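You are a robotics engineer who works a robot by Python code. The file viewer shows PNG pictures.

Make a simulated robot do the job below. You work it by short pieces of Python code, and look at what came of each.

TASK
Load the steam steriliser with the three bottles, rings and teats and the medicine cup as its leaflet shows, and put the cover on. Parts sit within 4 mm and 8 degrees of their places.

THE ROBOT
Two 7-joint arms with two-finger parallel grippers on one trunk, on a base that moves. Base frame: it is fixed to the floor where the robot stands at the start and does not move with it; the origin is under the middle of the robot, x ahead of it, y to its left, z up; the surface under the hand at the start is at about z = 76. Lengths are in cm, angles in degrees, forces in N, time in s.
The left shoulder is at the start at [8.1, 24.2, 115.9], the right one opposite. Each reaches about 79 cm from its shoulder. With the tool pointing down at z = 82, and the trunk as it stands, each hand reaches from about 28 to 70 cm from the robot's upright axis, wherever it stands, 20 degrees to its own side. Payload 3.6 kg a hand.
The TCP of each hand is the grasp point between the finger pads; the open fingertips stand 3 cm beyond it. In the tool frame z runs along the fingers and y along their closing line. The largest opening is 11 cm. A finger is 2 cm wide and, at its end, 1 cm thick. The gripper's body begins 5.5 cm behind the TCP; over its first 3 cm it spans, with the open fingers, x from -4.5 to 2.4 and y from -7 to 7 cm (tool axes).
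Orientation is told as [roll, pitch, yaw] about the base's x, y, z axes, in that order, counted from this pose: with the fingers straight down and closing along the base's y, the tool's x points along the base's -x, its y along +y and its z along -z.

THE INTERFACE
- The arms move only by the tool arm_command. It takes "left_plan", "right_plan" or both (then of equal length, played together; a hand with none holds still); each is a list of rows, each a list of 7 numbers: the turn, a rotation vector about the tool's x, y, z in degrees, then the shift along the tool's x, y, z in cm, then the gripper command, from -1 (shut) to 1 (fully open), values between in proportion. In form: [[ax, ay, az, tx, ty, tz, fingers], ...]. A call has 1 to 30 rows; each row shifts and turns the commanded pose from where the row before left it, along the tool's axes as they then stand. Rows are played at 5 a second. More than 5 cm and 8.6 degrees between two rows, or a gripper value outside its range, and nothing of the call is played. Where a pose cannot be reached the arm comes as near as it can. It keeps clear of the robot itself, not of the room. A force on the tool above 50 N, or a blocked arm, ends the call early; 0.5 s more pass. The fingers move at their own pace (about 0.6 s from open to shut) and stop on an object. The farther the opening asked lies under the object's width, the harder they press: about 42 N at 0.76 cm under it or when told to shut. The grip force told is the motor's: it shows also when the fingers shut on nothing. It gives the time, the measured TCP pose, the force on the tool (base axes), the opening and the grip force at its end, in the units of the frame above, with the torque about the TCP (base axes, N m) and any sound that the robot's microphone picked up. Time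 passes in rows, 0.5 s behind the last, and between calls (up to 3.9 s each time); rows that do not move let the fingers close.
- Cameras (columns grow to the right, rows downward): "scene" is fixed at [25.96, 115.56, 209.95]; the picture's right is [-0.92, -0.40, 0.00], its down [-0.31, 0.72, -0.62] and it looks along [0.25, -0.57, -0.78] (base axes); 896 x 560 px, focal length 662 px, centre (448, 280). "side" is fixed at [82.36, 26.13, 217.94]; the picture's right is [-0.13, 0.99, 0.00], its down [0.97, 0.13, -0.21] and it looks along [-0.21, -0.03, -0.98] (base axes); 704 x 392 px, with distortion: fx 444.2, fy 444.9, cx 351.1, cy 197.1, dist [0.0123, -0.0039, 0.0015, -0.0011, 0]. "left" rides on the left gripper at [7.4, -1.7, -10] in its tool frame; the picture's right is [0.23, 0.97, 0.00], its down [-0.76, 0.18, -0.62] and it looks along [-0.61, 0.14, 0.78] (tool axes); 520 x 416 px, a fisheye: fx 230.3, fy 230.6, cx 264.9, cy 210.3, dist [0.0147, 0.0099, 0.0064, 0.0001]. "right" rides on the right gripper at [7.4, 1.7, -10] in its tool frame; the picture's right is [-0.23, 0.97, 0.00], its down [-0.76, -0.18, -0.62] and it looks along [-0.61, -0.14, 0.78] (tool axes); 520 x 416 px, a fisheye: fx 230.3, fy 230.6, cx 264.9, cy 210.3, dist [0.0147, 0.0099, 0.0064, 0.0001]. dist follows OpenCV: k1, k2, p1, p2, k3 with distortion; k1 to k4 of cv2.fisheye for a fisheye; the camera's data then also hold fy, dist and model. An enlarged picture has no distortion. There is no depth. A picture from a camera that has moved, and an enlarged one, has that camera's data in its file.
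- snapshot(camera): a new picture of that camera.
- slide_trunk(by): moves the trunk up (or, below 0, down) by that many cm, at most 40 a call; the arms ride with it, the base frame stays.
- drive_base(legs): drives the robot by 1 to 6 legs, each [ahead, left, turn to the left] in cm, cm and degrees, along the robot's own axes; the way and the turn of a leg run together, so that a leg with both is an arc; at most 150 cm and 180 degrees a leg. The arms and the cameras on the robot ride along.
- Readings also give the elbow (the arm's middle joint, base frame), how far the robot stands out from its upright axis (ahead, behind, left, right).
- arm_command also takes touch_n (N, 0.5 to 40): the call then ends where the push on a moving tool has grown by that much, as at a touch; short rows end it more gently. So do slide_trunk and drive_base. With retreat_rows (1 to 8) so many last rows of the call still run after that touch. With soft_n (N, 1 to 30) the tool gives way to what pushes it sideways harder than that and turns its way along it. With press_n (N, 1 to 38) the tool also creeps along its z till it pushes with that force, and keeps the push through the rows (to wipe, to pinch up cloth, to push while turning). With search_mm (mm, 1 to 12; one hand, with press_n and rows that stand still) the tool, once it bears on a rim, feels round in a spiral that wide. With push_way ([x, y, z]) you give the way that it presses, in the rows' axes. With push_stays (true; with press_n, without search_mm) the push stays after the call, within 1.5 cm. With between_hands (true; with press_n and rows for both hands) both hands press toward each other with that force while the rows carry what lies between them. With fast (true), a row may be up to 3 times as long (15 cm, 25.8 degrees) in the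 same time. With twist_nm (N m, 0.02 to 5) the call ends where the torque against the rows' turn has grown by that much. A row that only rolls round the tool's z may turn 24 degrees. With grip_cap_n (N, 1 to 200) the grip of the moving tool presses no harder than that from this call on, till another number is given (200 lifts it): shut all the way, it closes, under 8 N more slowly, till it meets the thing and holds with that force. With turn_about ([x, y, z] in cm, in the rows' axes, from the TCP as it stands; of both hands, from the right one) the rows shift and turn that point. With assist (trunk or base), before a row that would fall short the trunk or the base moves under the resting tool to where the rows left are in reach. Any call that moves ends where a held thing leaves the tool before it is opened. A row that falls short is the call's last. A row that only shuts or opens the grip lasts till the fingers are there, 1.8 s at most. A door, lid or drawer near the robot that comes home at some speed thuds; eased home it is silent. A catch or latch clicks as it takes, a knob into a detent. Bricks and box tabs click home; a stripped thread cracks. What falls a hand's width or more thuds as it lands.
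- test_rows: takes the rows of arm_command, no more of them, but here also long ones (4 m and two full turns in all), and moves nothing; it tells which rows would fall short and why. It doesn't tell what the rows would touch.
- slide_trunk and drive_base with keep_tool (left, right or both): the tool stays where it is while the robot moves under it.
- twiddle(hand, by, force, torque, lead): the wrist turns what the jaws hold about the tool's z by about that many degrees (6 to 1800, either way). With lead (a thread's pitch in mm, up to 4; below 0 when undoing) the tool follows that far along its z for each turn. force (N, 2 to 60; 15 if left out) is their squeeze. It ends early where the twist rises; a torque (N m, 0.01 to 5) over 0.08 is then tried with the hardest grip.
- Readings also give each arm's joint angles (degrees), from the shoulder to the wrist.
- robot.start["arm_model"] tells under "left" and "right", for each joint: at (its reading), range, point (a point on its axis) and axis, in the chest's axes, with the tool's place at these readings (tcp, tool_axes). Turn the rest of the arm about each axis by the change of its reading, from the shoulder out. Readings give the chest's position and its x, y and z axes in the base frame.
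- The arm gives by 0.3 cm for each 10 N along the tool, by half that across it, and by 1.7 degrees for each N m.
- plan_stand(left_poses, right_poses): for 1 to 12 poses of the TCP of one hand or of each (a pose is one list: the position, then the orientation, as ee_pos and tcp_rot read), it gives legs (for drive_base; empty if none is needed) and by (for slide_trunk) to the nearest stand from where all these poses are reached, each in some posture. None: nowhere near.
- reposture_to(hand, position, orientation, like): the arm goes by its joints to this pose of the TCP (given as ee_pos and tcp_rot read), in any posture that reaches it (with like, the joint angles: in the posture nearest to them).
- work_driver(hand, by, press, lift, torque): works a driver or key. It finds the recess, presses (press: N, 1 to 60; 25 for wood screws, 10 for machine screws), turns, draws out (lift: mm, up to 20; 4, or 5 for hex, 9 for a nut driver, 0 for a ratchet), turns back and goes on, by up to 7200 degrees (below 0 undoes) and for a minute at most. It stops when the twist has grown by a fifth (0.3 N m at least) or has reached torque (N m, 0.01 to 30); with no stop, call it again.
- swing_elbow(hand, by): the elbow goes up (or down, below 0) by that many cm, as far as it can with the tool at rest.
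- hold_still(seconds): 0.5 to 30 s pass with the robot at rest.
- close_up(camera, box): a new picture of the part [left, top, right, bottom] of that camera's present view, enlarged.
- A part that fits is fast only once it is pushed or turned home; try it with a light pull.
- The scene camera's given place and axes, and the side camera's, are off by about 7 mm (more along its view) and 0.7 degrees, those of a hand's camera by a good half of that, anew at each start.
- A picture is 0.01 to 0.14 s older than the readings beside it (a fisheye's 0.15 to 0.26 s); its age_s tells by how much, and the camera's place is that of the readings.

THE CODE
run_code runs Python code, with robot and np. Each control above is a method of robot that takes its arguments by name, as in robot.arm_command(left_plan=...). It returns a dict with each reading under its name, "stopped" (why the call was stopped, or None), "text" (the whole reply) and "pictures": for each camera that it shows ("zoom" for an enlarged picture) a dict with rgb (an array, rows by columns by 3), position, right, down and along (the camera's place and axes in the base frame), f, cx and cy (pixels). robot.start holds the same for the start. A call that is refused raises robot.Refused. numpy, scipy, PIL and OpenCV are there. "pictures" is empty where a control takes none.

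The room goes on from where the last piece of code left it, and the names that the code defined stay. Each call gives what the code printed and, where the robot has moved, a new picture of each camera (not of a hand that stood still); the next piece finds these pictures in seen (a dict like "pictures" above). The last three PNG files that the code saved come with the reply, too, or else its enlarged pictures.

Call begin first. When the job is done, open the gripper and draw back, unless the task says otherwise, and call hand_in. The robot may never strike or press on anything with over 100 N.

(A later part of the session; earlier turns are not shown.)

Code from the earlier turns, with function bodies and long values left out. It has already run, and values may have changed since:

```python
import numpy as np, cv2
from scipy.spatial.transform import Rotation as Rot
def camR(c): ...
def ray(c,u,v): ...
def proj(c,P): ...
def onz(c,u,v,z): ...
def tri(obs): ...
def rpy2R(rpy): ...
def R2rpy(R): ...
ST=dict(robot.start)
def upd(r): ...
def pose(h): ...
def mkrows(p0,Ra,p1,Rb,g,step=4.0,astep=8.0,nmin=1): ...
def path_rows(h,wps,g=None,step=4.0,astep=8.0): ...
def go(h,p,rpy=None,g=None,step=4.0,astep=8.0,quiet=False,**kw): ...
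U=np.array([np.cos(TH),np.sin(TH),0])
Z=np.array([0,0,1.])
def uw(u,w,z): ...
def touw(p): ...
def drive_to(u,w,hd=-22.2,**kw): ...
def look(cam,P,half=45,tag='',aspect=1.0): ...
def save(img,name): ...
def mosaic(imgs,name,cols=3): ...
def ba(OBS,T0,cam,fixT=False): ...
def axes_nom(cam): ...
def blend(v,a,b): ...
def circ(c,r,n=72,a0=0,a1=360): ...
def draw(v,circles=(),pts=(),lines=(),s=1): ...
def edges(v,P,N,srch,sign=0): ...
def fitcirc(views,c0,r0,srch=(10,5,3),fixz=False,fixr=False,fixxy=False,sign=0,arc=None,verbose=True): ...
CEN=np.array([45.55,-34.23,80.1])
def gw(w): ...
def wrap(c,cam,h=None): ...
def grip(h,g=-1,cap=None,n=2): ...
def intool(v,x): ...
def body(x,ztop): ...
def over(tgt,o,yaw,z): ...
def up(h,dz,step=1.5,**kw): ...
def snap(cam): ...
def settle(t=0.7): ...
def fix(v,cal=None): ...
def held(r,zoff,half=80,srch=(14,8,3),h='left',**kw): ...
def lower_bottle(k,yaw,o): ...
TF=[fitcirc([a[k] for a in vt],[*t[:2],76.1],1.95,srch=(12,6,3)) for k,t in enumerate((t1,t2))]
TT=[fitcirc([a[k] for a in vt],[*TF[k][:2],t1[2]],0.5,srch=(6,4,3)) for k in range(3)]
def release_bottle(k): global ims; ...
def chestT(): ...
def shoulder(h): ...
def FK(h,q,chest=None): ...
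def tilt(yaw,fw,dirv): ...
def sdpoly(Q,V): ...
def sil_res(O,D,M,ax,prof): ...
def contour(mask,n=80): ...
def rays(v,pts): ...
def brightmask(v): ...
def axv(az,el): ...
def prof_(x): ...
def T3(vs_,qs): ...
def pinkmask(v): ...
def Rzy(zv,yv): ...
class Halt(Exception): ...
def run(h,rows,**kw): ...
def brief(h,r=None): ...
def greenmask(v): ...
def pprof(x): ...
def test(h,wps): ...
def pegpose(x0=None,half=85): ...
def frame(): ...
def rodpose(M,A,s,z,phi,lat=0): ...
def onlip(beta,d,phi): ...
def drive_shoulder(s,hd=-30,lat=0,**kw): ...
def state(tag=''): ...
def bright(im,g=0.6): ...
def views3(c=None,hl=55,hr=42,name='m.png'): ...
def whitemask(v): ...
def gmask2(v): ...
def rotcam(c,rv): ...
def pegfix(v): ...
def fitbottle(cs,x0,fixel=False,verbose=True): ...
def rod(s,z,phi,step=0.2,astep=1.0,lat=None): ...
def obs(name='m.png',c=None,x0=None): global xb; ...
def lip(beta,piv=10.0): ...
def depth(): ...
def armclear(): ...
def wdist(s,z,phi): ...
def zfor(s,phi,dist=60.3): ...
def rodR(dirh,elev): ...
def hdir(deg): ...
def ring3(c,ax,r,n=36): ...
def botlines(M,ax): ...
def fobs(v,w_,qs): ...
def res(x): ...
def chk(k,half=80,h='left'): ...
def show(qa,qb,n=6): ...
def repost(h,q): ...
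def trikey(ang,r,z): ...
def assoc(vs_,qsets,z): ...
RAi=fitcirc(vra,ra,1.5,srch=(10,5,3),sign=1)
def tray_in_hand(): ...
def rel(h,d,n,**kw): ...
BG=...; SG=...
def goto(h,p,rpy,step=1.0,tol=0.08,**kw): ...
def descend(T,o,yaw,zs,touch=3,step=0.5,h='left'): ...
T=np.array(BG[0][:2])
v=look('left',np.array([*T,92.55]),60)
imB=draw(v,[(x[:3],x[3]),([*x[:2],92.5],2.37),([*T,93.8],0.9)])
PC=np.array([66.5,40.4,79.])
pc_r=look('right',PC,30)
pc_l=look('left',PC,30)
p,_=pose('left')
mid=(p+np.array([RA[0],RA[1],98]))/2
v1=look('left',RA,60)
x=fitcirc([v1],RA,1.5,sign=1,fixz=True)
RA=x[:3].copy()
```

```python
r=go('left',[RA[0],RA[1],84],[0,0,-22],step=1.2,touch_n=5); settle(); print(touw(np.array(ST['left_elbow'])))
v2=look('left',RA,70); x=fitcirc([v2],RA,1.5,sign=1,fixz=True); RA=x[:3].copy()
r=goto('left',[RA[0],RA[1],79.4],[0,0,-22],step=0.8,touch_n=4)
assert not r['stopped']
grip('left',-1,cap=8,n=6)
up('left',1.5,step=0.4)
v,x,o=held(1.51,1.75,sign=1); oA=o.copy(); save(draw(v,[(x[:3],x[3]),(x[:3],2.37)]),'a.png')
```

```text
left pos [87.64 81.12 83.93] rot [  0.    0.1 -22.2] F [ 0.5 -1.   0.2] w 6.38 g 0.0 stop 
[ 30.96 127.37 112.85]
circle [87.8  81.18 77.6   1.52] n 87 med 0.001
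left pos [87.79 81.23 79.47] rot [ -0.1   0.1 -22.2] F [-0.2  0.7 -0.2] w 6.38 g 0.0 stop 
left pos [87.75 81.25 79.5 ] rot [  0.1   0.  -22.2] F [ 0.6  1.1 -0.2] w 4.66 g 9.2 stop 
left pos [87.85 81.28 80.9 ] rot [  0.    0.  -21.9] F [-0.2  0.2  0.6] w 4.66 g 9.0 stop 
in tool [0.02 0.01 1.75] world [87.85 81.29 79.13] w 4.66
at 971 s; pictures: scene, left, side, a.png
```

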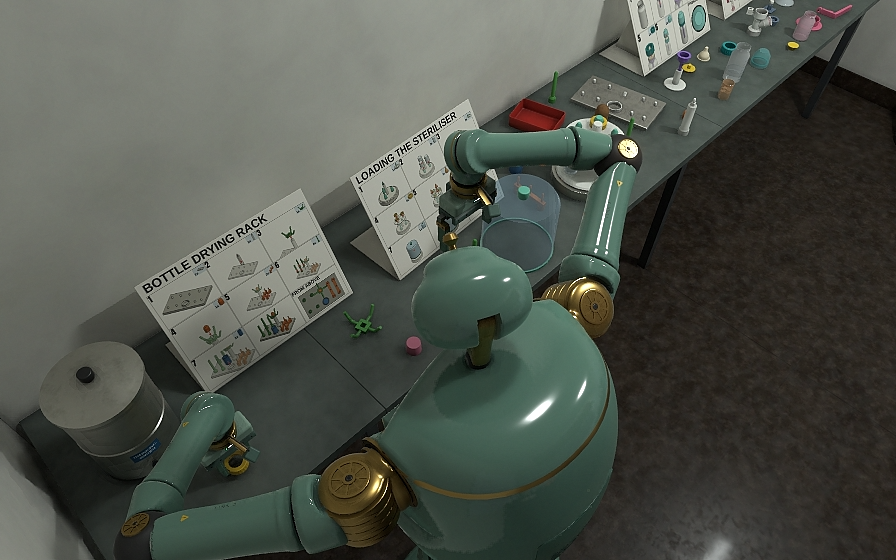

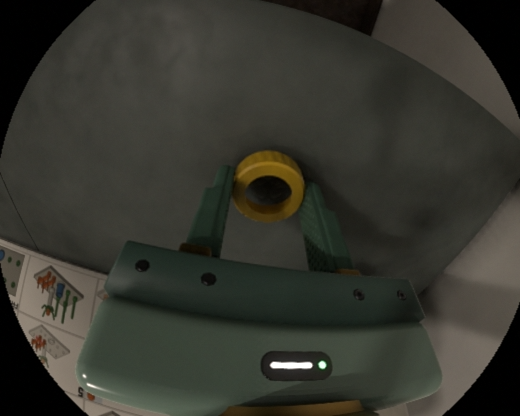

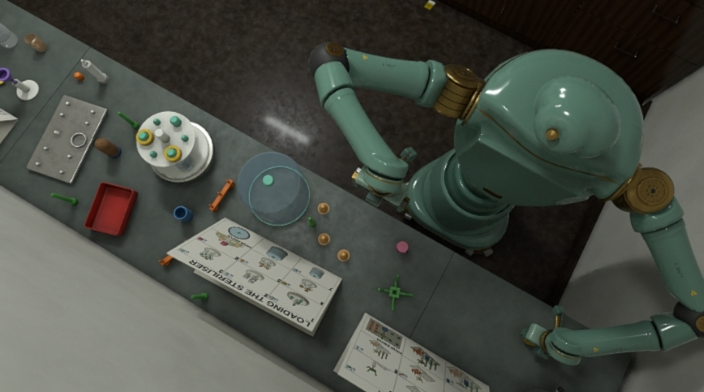

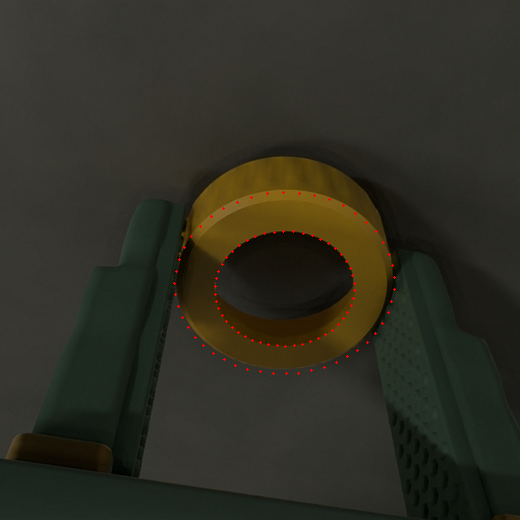

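```python
up('left',5,step=1.0); go('left',uw(51,97,103),[0,0,-22],step=2)
r=drive_to(5,-26,hd=-22.2,touch_n=10); brief('left',ST)
T=np.array(BG[1][:2])
assert 4.5<ST['left_width']<4.8 and not r['stopped']
ok=test('left',[(np.array([*T,102]),[0,0,-22]),(np.array([*T,94.2]),[0,0,-22])])
if ok:
    go('left',[*T,102],[0,0,-22],step=2); goto('left',[*T,99.5],[0,0,-22])
    v,x,o=held(1.51,1.72,half=110,sign=1); save(draw(v,[(x[:3],x[3]),([*T,93.8],0.9),([*T,90.95],1.36),([*CEN[:2],90.95],8.6),([*CEN[:2],96.03],1.3)]),'a.png')
```

```text
left pos [87.98 81.21 85.87] rot [  0.2   0.  -22.2] F [ 0.1 -0.3  0.1] w 4.66 g 8.9 stop 
left pos [ 83.83  70.58 103.01] rot [ -0.1  -0.3 -21.5] F [-1.1  0.5  0.4] w 4.66 g 9.1 stop 
base [  6.05 -26.33] -21.6 None
left pos [ 45.46 -24.56 103.05] rot [  0.    0.  -20.5] F [0.1 0.1 0.4] w 4.66 g 9.0 stop 
every row is in reach
left pos [ 40.33 -32.04 102.14] rot [  0.   -0.4 -21.8] F [ 0.3 -0.1  1.1] w 4.66 g 8.7 stop 
left pos [ 40.23 -31.89  99.61] rot [  0.   -0.4 -22.3] F [ 0.2 -0.6  0.1] w 4.66 g 8.6 stop 
in tool [ 0.05 -0.01  1.73] world [ 40.2  -31.89  97.87] w 4.66
at 1000 s; pictures: scene, right, left, side, a.png
```

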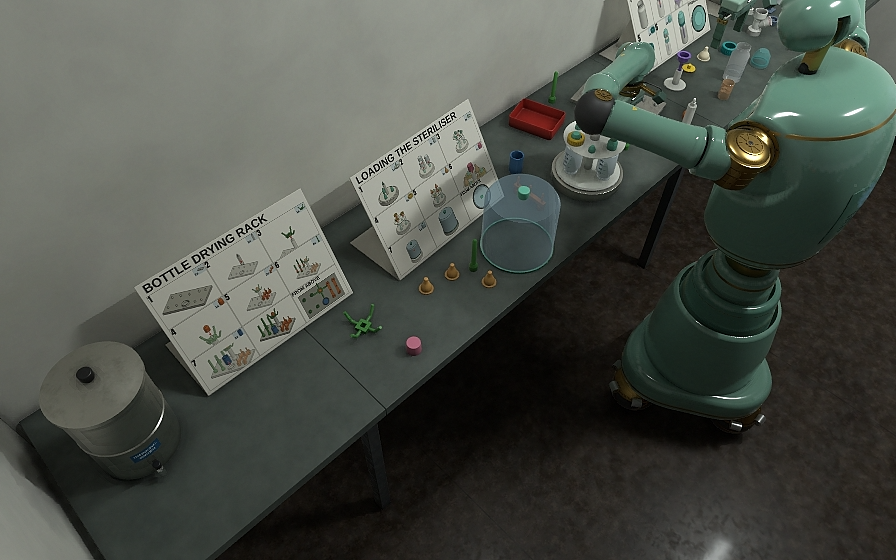

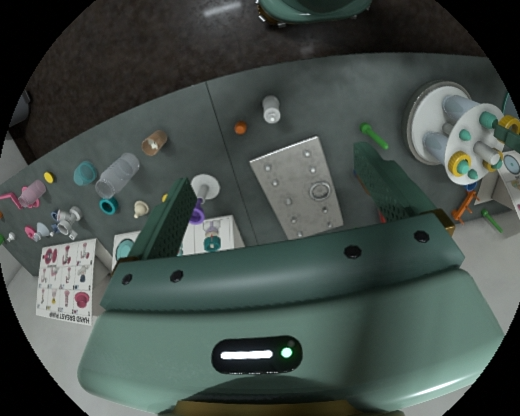

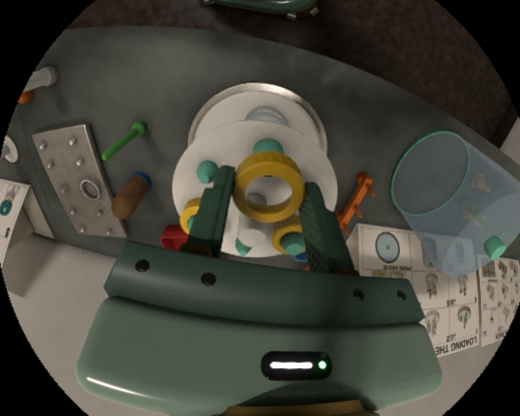

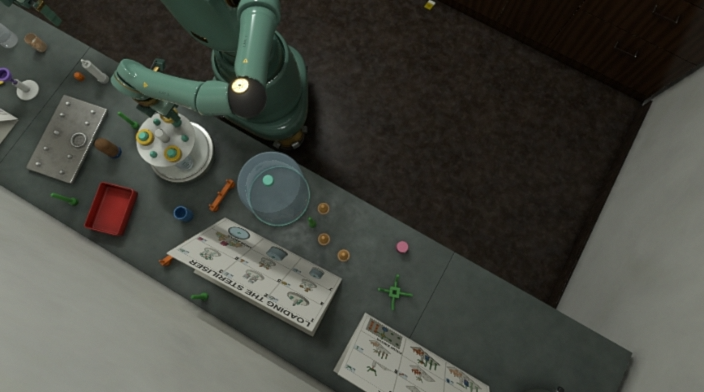

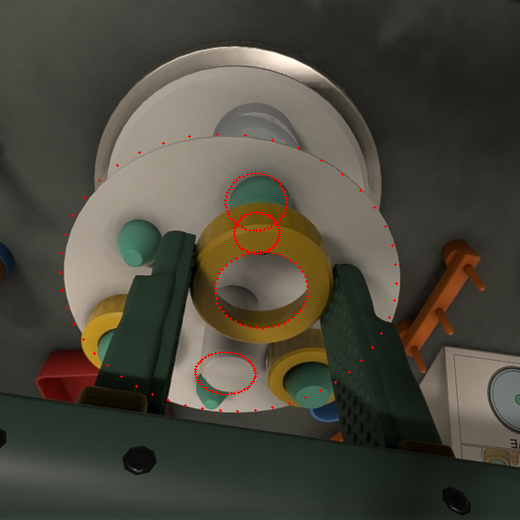

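```python
r=descend(T,oA,-22,[97.5,96.0,95.0,94.45])
v,x,o=held(1.51,1.72,half=80,sign=1); save(draw(v,[(x[:3],x[3]),([*T,93.8],0.9),([*CEN[:2],90.95],8.6)]),'a.png')
```

```text
left pos [ 40.28 -32.07  97.36] rot [  0.   -0.2 -22.3] F [-0.7 -0.4  0.2] w 4.66 g 8.7 stop 
left pos [ 40.24 -32.08  95.97] rot [  0.1  -0.1 -21.8] F [-0.3  0.4 -0.3] w 4.66 g 9.0 stop 
left pos [ 40.2  -31.95  95.02] rot [  0.1  -0.1 -22.3] F [-0.6  0.6  0.7] w 4.66 g 8.7 stop 
left pos [ 40.3  -31.93  94.42] rot [ -0.2   0.3 -21.8] F [-0.9 -0.8  0.5] w 4.66 g 8.9 stop 
in tool [0.06 0.01 1.69] world [ 40.24 -31.91  92.73] w 4.66
at 1006 s; pictures: scene, left, side, a.png
```

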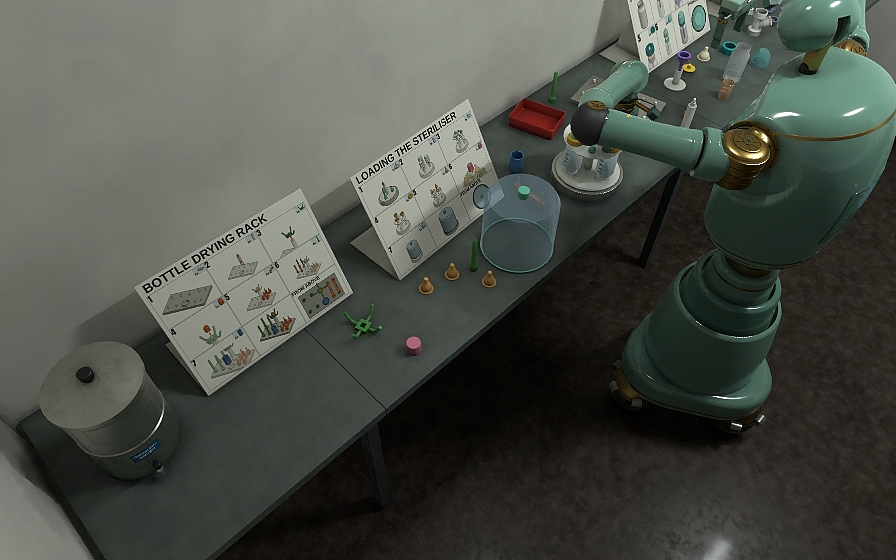

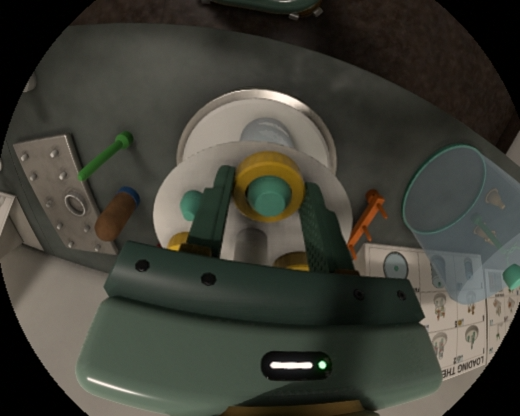

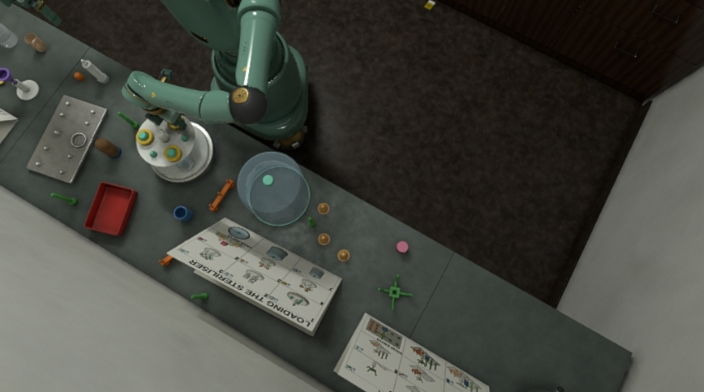

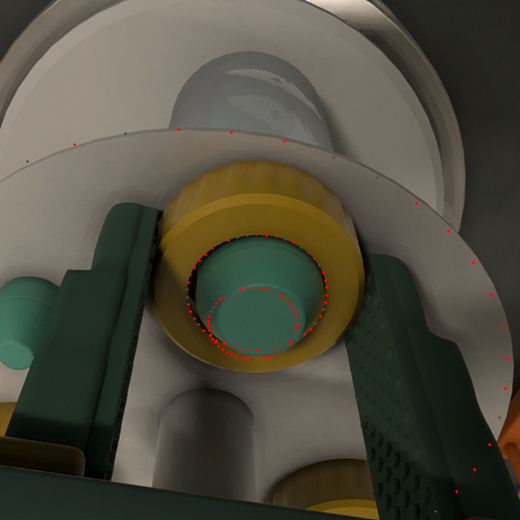

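```python
r=up('left',-0.25,step=0.1,touch_n=2)
grip('left',gw(5.6),n=4); settle()
up('left',3,step=0.5); up('left',8,step=1.5); 
go('left',uw(55.1,-14.5,106),[0,0,-22],g=gw(5.6)); settle()
v=look('left',np.array([*CEN[:2],92]),85); imA=draw(v,[([*b[:2],92.6],1.5) for b in BG])
drive_to(5,22,hd=-22.2)
print(TF,TT)
go('left',uw(50,42,104),[0,0,-22]); settle()
t1=look('left',uw(54,40,78),90); mosaic([imA,t1['rgb']],'a.png')
```

```text
left pos [ 40.19 -32.04  94.17] rot [ -0.2   0.3 -21.7] F [-0.3  0.2  1.2] w 4.66 g 9.1 stop 
left pos [ 40.28 -32.08  94.22] rot [ -0.3   0.3 -22.4] F [0.3 0.1 0. ] w 5.65 g 0.0 stop 
left pos [ 40.35 -31.99  97.35] rot [ -0.3   0.3 -22.4] F [-0.5 -0.5 -0.6] w 5.65 g 0.0 stop 
left pos [ 40.2  -31.93 105.3 ] rot [ -0.3   0.3 -22.4] F [-0.3  0.2 -0.2] w 5.65 g 0.0 stop 
left pos [ 45.6  -34.05 105.93] rot [  0.1   0.2 -21.9] F [-0.1 -0.6 -0.6] w 5.65 g 0.1 stop 
base [ 4.92 22.13] -21.9 None
[array([57.52, 13.91, 76.26,  1.88]), array([67.21, 15.54, 76.28,  1.88]), array([71.39, 22.43, 76.28,  1.87])] [array([57.53, 13.91, 80.17,  0.5 ]), array([67.21, 15.54, 80.19,  0.5 ]), array([71.38, 22.43, 80.22,  0.5 ])]
left pos [ 61.88  20.05 103.9 ] rot [ -0.1  -0.1 -21.9] F [ 0.2  0.2 -1.1] w 5.65 g 0.0 stop
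at 1019 s; pictures: scene, right, left, side, a.png
```

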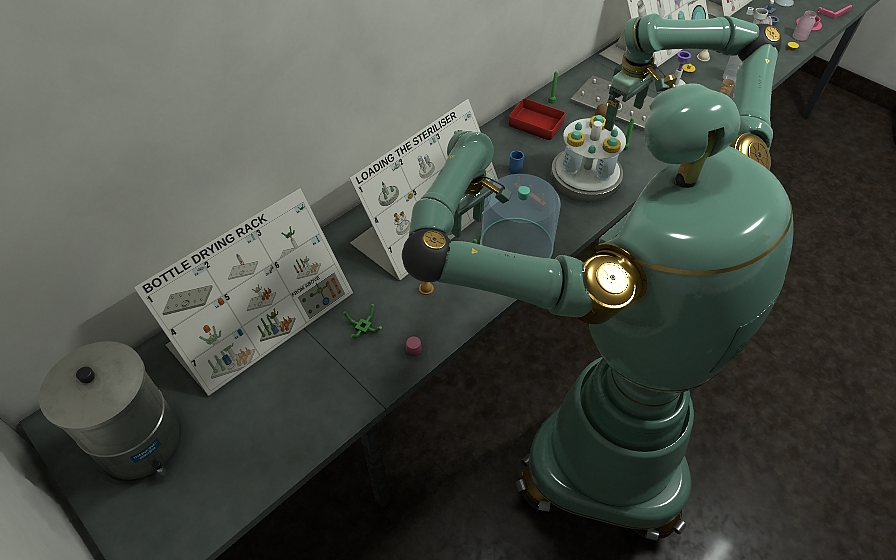

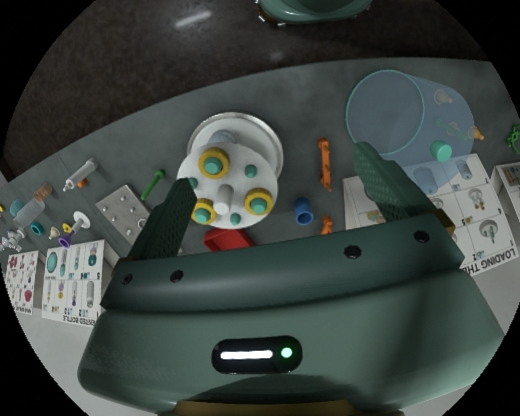

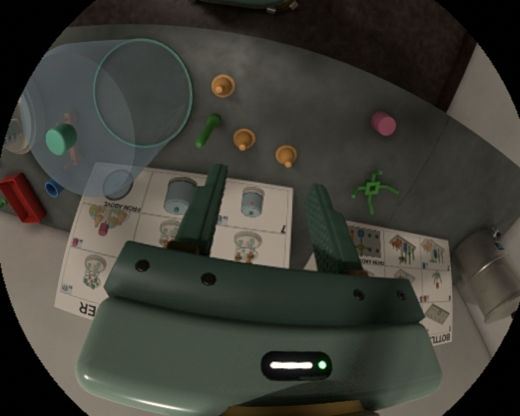

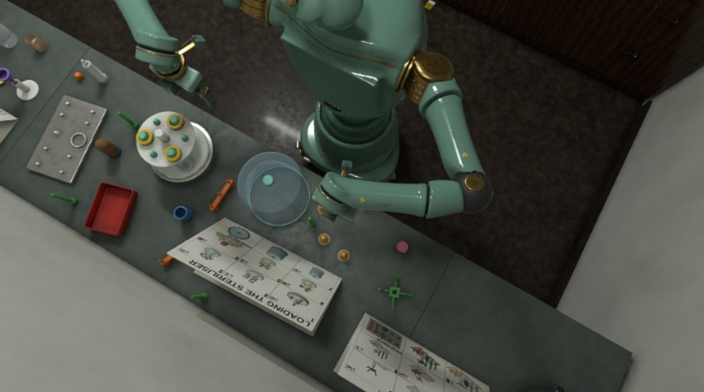

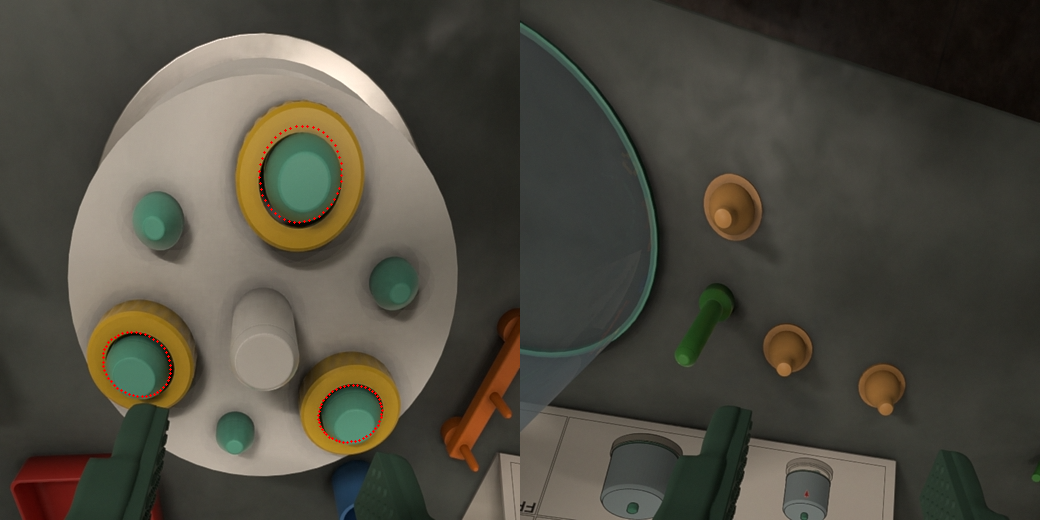

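```python
go('left',uw(52,48,98),[0,0,-22],g=gw(4)); go('left',uw(50,48,86),[0,0,-22],step=2); settle()
ta=look('left',np.array([*TF[2][:2],78]),30); tb=look('left',np.array([*TF[1][:2],78]),30); tc=look('left',uw(54,33,82),60)
prof=[(76.27,1.88),(76.27,1.4),(77,1.35),(77.5,1.25),(78,1.0),(78.5,0.7),(79,0.55),(80.2,0.5)]
mosaic([ta['rgb'],draw(ta,[([*TF[2][:2],z],r) for z,r in prof]),tb['rgb'],tc['rgb']],'a.png',2)
```

```text
left pos [66.3  24.82 98.01] rot [  0.   0. -22.] F [ 0.4 -0.4 -0.8] w 4.02 g 0.4 stop 
left pos [64.25 25.41 85.93] rot [ -0.2   0.1 -22. ] F [ 0.3 -0.3  0.2] w 4.02 g 0.2 stop
at 1023 s; pictures: scene, left, side, a.png
```

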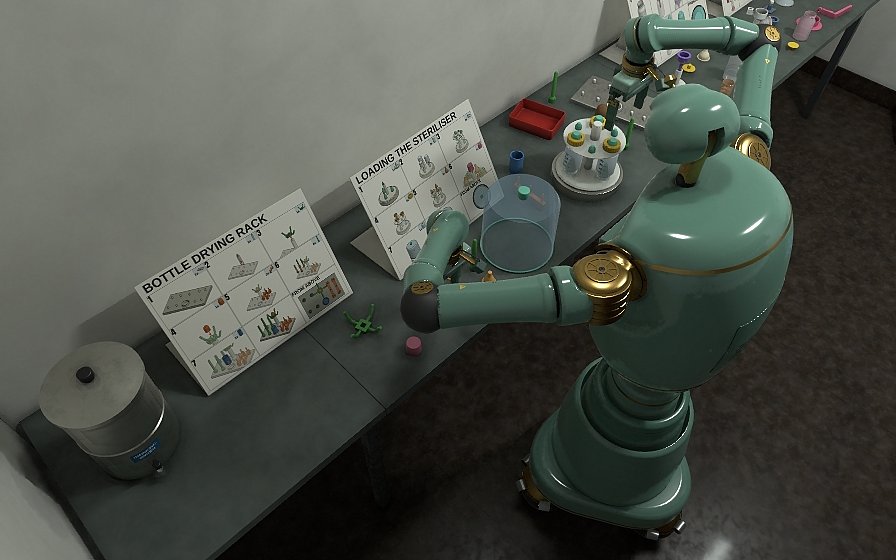

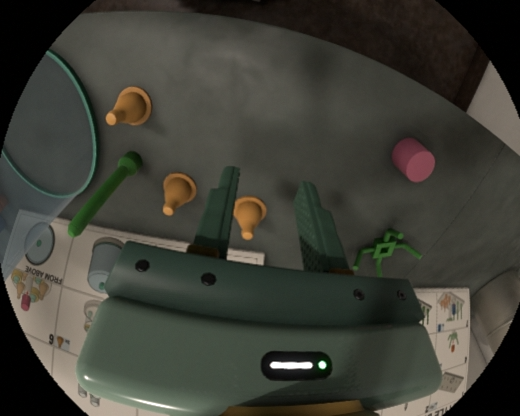

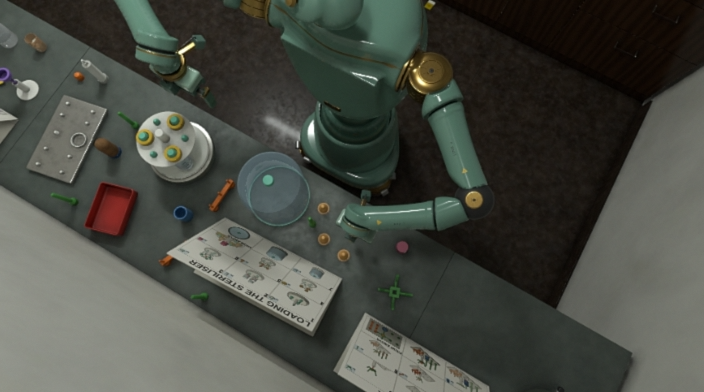

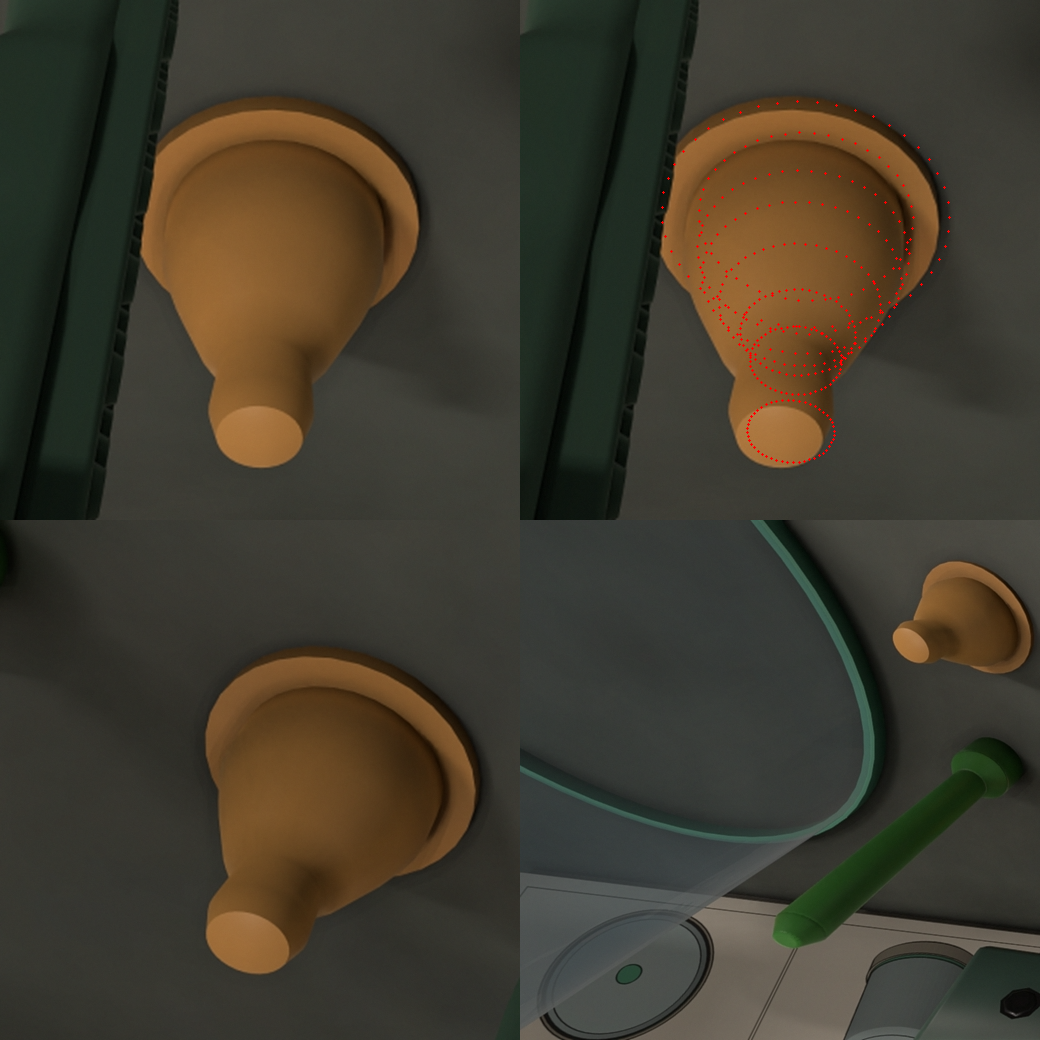

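```python
PG=onz(fix(tc),268,417,87.4); print('peg top',PG,touw(PG))
COV=np.array([55.16,-0.81])
def boxpts(x0,x1,y0,y1,z0,z1,n=9):
    g=np.stack(np.meshgrid(np.linspace(x0,x1,n),np.linspace(y0,y1,2*n),np.linspace(z0,z1,n)),-1).reshape(-1,3); return g
HAND=np.vstack([boxpts(-4.5,2.4,-7,7,-8.5,-5.5),boxpts(-5,5,-7,7,-20,-8.5),boxpts(4,9.5,-4,1,-13,-8),boxpts(-1,1,-3.5,3.5,-5.5,3)])
def clear(p,R):
    Q=p+HAND@R.T; out={}
    def cyl(c,r,zt):
        dr=np.maximum(np.hypot(Q[:,0]-c[0],Q[:,1]-c[1])-r,0); dz=np.maximum(Q[:,2]-zt,0); return round(float(np.hypot(dr,dz).min()),1)
    out['peg']=cyl(PG,0.8,87.4); out['cov']=cyl(COV,9.6,93.7)
    uu=Q@U; out['leaf']=round(float((uu-(63+(Q[:,2]-76)*0.3)).max()*-1),1)
    return out
def tpose(c,yaw,lean,ztip=79.05):
    R0=rpy2R([0,0,yaw]); R=R0@Rot.from_rotvec([0,np.radians(-lean),0]).as_matrix()   # lean>0: hand leans to its camera side
    g=np.array([c[0],c[1],ztip+0.75]); return g-R@np.array([0,0,2.25]),R
p,R=tpose(TF[0],-112,20); print(p,R[:,2],R[:,0])
for i in range(3):
    for yaw in [-22,-60,-90,-112,-135,-150]:
        print(i,yaw,[clear(*tpose(TF[i],yaw,l)) for l in (0,15)])
```

```text
peg top [62.86 11.56 87.4 ] [53.83 34.46 87.4 ]
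[57.81 14.63 81.91] [-0.13 -0.32 -0.94] [ 0.35  0.87 -0.34]
0 -22 [{'peg': 0.6, 'cov': 0.0, 'leaf': 13.9}, {'peg': 2.9, 'cov': 0.0, 'leaf': 14.8}]
0 -60 [{'peg': 0.1, 'cov': 0.0, 'leaf': 10.6}, {'peg': 1.9, 'cov': 0.0, 'leaf': 12.6}]
0 -90 [{'peg': 0.1, 'cov': 0.1, 'leaf': 10.3}, {'peg': 0.8, 'cov': 2.8, 'leaf': 11.4}]
0 -112 [{'peg': 0.1, 'cov': 0.0, 'leaf': 11.4}, {'peg': 0.4, 'cov': 2.6, 'leaf': 11.2}]
0 -135 [{'peg': 0.1, 'cov': 0.0, 'leaf': 11.0}, {'peg': 0.0, 'cov': 0.3, 'leaf': 9.5}]
0 -150 [{'peg': 0.3, 'cov': 0.0, 'leaf': 10.8}, {'peg': 0.0, 'cov': 0.0, 'leaf': 8.7}]
1 -22 [{'peg': 0.1, 'cov': 3.1, 'leaf': 5.6}, {'peg': 0.0, 'cov': 3.1, 'leaf': 6.5}]
1 -60 [{'peg': 0.1, 'cov': 2.4, 'leaf': 2.3}, {'peg': 0.6, 'cov': 3.4, 'leaf': 4.2}]
1 -90 [{'peg': 0.1, 'cov': 2.8, 'leaf': 1.9}, {'peg': 1.3, 'cov': 5.3, 'leaf': 3.0}]
1 -112 [{'peg': 0.2, 'cov': 5.1, 'leaf': 3.1}, {'peg': 2.4, 'cov': 7.7, 'leaf': 2.9}]
1 -135 [{'peg': 0.6, 'cov': 5.5, 'leaf': 2.6}, {'peg': 2.9, 'cov': 8.1, 'leaf': 1.1}]
1 -150 [{'peg': 0.5, 'cov': 4.1, 'leaf': 2.4}, {'peg': 2.8, 'cov': 6.7, 'leaf': 0.3}]
2 -22 [{'peg': 5.6, 'cov': 11.1, 'leaf': 4.3}, {'peg': 5.5, 'cov': 11.0, 'leaf': 5.2}]
2 -60 [{'peg': 5.1, 'cov': 10.4, 'leaf': 1.0}, {'peg': 5.8, 'cov': 11.4, 'leaf': 3.0}]
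2 -90 [{'peg': 5.8, 'cov': 10.8, 'leaf': 0.7}, {'peg': 7.9, 'cov': 13.3, 'leaf': 1.7}]
2 -112 [{'peg': 8.0, 'cov': 13.0, 'leaf': 1.8}, {'peg': 10.2, 'cov': 15.7, 'leaf': 1.6}]
2 -135 [{'peg': 8.4, 'cov': 13.3, 'leaf': 1.3}, {'peg': 10.6, 'cov': 16.0, 'leaf': -0.2}]
2 -150 [{'peg': 7.5, 'cov': 11.7, 'leaf': 1.1}, {'peg': 9.7, 'cov': 14.3, 'leaf': -1.0}]
at 1023 s; pictures: none, as the robot has not moved
```

```python
for i,yaws in [(0,[-70,-82,-90,-100]),(1,[-95,-105,-112,-120])]:
    for yaw in yaws: print(i,yaw,[clear(*tpose(TF[i],yaw,l)) for l in (20,25,30)])
go('left',uw(52,48,104),[0,0,-22],step=2.5)
drive_to(8,6,hd=-22.2)
def ppose(i,c,yaw,lean,dz=0): return tpose(c,yaw,lean,79.05+14.95+dz)
for i,yaw,l,j,y2 in [(2,-22,0,2,-22),(1,-112,25,1,-142),(0,-85,30,0,-82)]:
    a=tpose(TF[i],yaw,l); b=tpose(SG[j],y2,l,94.0); Zz=np.array([0,0,1.])
    test('left',[(a[0]+Zz*24,a[1]),a,(a[0]+Zz*24,a[1]),(b[0]+Zz*9,b[1]),b])
```

```text
0 -70 [{'peg': 2.1, 'cov': 1.9, 'leaf': 12.5}, {'peg': 2.1, 'cov': 2.6, 'leaf': 12.6}, {'peg': 2.1, 'cov': 2.8, 'leaf': 12.7}]
0 -82 [{'peg': 1.4, 'cov': 3.1, 'leaf': 11.9}, {'peg': 1.6, 'cov': 3.5, 'leaf': 12.4}, {'peg': 1.5, 'cov': 3.4, 'leaf': 12.4}]
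0 -90 [{'peg': 1.2, 'cov': 3.5, 'leaf': 11.7}, {'peg': 1.4, 'cov': 3.9, 'leaf': 12.0}, {'peg': 1.3, 'cov': 3.9, 'leaf': 12.3}]
0 -100 [{'peg': 0.9, 'cov': 3.7, 'leaf': 11.6}, {'peg': 1.1, 'cov': 4.1, 'leaf': 11.8}, {'peg': 1.4, 'cov': 4.1, 'leaf': 12.0}]
1 -95 [{'peg': 2.3, 'cov': 6.6, 'leaf': 3.3}, {'peg': 2.4, 'cov': 7.3, 'leaf': 3.5}, {'peg': 2.3, 'cov': 8.0, 'leaf': 3.8}]
1 -105 [{'peg': 2.9, 'cov': 7.7, 'leaf': 3.3}, {'peg': 2.9, 'cov': 8.5, 'leaf': 3.3}, {'peg': 2.9, 'cov': 8.5, 'leaf': 3.2}]
1 -112 [{'peg': 3.2, 'cov': 8.5, 'leaf': 2.7}, {'peg': 3.3, 'cov': 8.9, 'leaf': 2.6}, {'peg': 3.3, 'cov': 8.9, 'leaf': 2.5}]
1 -120 [{'peg': 3.5, 'cov': 9.0, 'leaf': 2.1}, {'peg': 3.6, 'cov': 9.4, 'leaf': 1.9}, {'peg': 3.6, 'cov': 9.3, 'leaf': 1.6}]
left pos [ 66.27  24.82 104.06] rot [ -0.2   0.  -22.1] F [ 0.3  0.2 -0.8] w 4.02 g 0.0 stop 
base [7.78 5.66] -22.3 None
left hand would fall short: row 4, 5 (row 4: joint 2 at its end (1 is at the shoulder); short by 6.5 cm and 0.0 degrees; no clear posture reaches the last pose from here; it does with the base 7.1 cm ahead and -7.1 to the left; it does with the tool turned by [-28.0, -12.0, 0.0] degrees about the base axes; with assist the robot looks for a place from which the rows are in reach)
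left hand would fall short: row 4, 5 (row 4: joint 2 at its end (1 is at the shoulder); short by 0.8 cm and 0.0 degrees; the last pose is in reach with the trunk moved by -10.0 cm; with assist the robot looks for a place from which the rows are in reach)
every row is in reach
at 1026 s; pictures: scene, right, left, side
```

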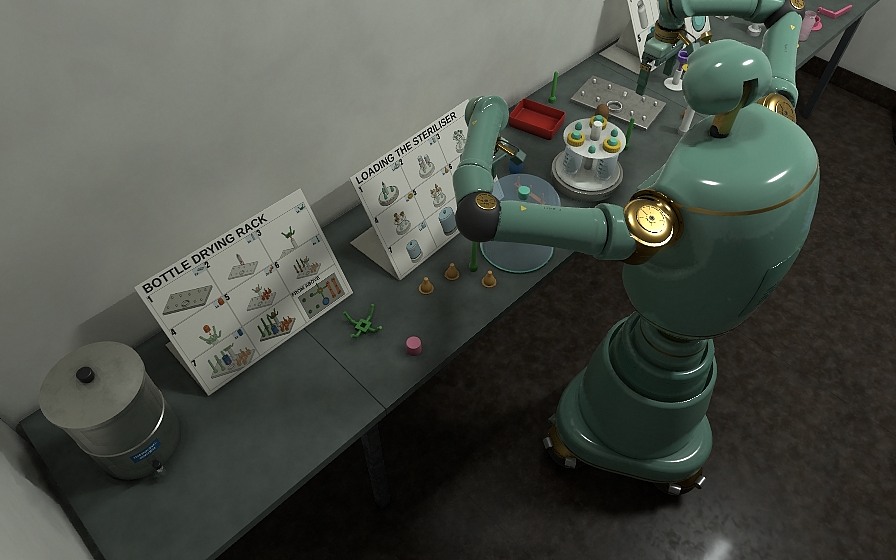

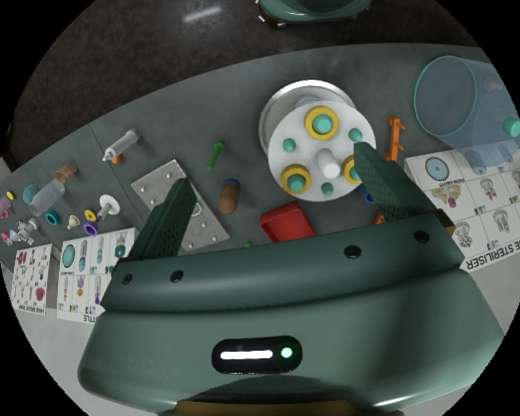

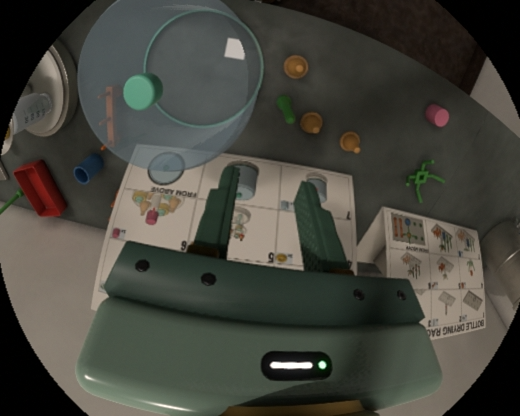

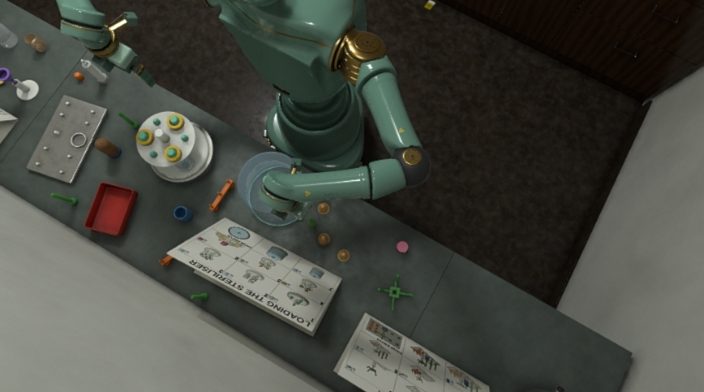

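```python
go('left',uw(50,32,106),[0,0,-22])
drive_to(10,-7,hd=-22.2)
PLAN=[(2,-22,0,2,-22),(1,-108,22,1,-142),(0,-78,25,0,-82)]
for i,yaw,l,j,y2 in PLAN:
    a=tpose(TF[i],yaw,l); b=tpose(SG[j],y2,l,94.0); Zz=np.array([0,0,1.])
    test('left',[(a[0]+Zz*24,a[1]),a,(a[0]+Zz*24,a[1]),(b[0]+Zz*9,b[1]),b])
```

```text
left pos [ 58.46  10.78 105.97] rot [ -0.1  -0.3 -21.8] F [-0.7 -0.6  0.4] w 4.02 g 0.1 stop 
base [10.21 -6.85] -22.0 None
every row is in reach
every row is in reach
every row is in reach
at 1029 s; pictures: scene, right, left, side
```

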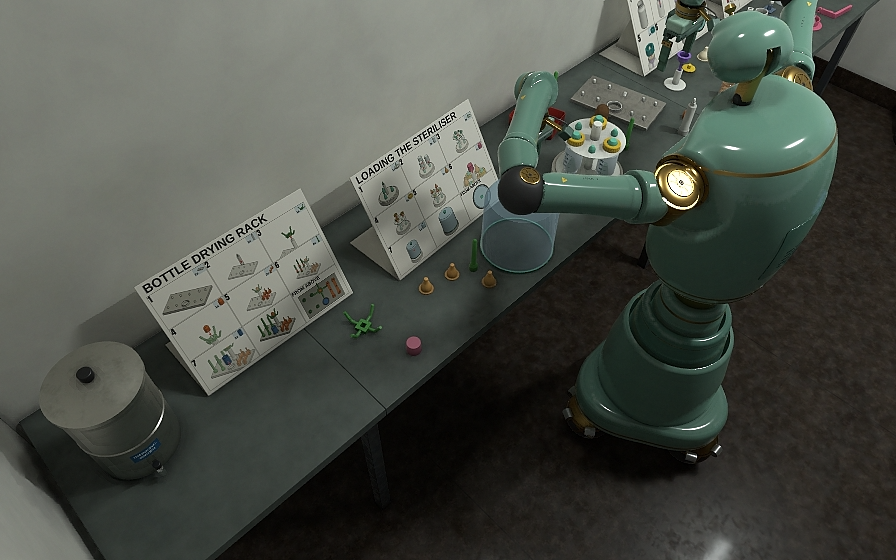

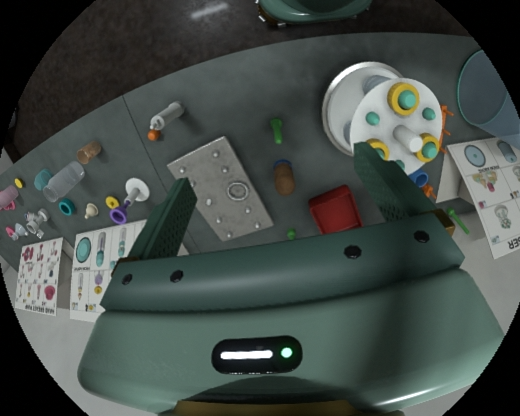

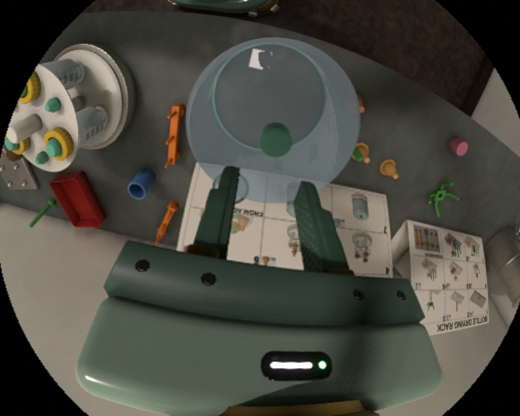

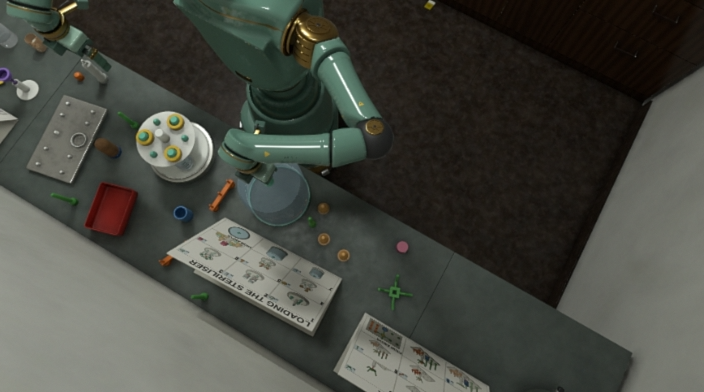

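```python
def hover_teat(i,yaw,l,back=5):
    p,R=tpose(TF[i],yaw,l)
    go('left',p+Z*(106-p[2]),R,g=gw(3.0),step=3.5,astep=7); go('left',p+Z*12,R,step=2); print('elbow',touw(np.array(ST['left_elbow'])))
    go('left',p+Z*back,R,step=1.2,touch_n=3); settle()
    c=np.array([*TF[i][:2],80.2]); v=look('left',c-Z*1.5,45); x=fitcirc([v],c,0.5,sign=-1,fixz=True,srch=(14,6,3))
    return v,x
v,x=hover_teat(2,-22,0); print(x[:2]-TF[2][:2],touw(np.array(ST['left_elbow']))); save(draw(v,[(x[:3],x[3]),([*x[:2],76.27],1.88)]),'a.png')
```

```text
left pos [ 71.31  22.24 105.96] rot [ -0.3   0.2 -22. ] F [ 0.1 -0.3  0.2] w 2.96 g 0.1 stop 
left pos [71.56 22.65 94.13] rot [  0.2  -0.1 -22. ] F [ 0.8  0.1 -0.3] w 2.96 g 0.1 stop 
elbow [ 28.84  46.82 116.36]
left pos [71.41 22.33 87.17] rot [  0.3   0.  -22. ] F [0.9 0.2 0.5] w 2.96 g 0.1 stop 
circle [71.4  22.31 80.2   0.5 ] n 88 med 0.002
[ 0.01 -0.12] [ 30.15  46.73 114.8 ]
at 1037 s; pictures: scene, left, side, a.png
```

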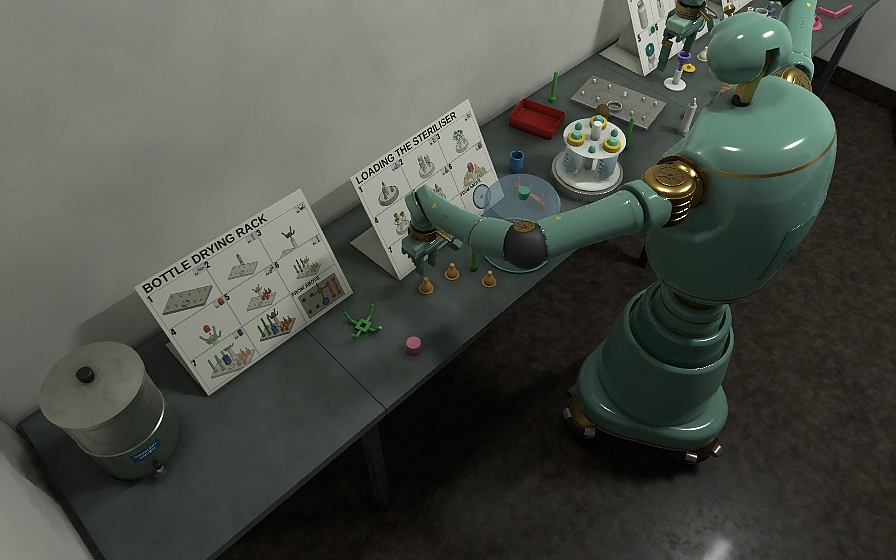

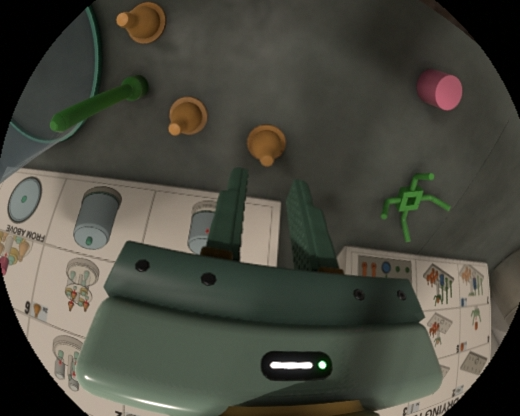

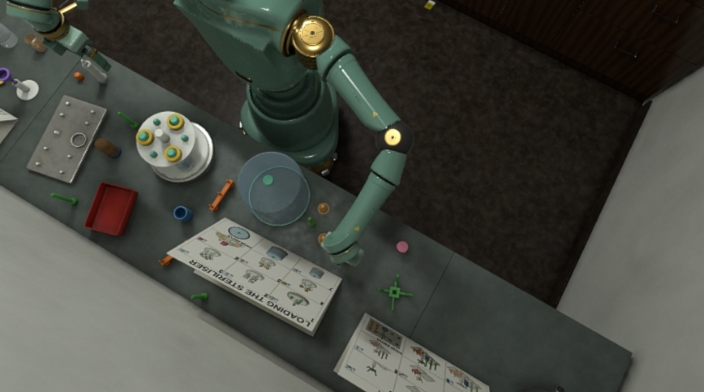

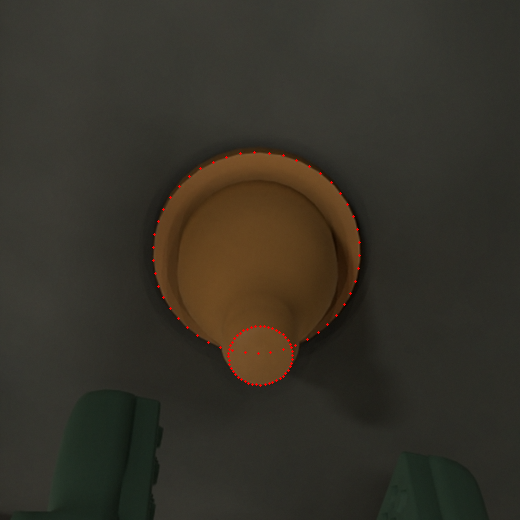

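```python
def pick_teat(x,yaw,l):
    p,R=tpose(x,yaw,l,79.0)
    r=go('left',p,R,step=0.6,touch_n=3); assert not r['stopped']
    settle(0.5); c=np.array([*x[:2],80.2]); v0=look('left',c-Z*1.5,50)
    grip('left',-1,cap=7,n=6); w0=ST['left_width']
    v1=look('left',c-Z*1.5,50)
    up('left',1.5,step=0.4); settle(0.5)
    v2=look('left',c,50); v2['rel']=True
    xt=fitcirc([v2],c+Z*1.5,0.5,sign=-1,fixr=True,fixz=True,srch=(14,6,3))
    xf=fitcirc([v2],[*x[:2],77.77],1.88,sign=-1,fixr=True,fixz=True,srch=(14,6,3),arc=[(-70,70)])
    mosaic([v0['rgb'],v1['rgb'],draw(v2,[(xt[:3],xt[3]),(xf[:3],xf[3])])],'a.png')
    print('top in tool',intool(v2,xt),'flange',intool(v2,xf),'lean',xt[:2]-xf[:2])
    return intool(v2,xt),intool(v2,xf)
ot,of=pick_teat(x,-22,0)
```

```text
left pos [71.29 22.14 81.92] rot [  0.    0.4 -21.9] F [0.3 0.1 0. ] w 2.96 g 0.0 stop 
left pos [71.35 22.32 81.96] rot [ -0.1  -0.1 -22. ] F [-0.8  0.5  0.7] w 1.33 g 9.3 stop 
left pos [71.43 22.47 83.44] rot [ -0.1  -0.1 -22. ] F [-0.4  0.2  0. ] w 1.33 g 10.3 stop 
circle [71.42 22.43 81.7   0.5 ] n 31 med 0.013
circle [71.35 22.44 77.77  1.88] n 45 med 0.006
top in tool [ 0.01 -0.03  1.74] flange [ 0.08 -0.04  5.67] lean [ 0.07 -0.01]
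at 1044 s; pictures: scene, left, side, a.png
```

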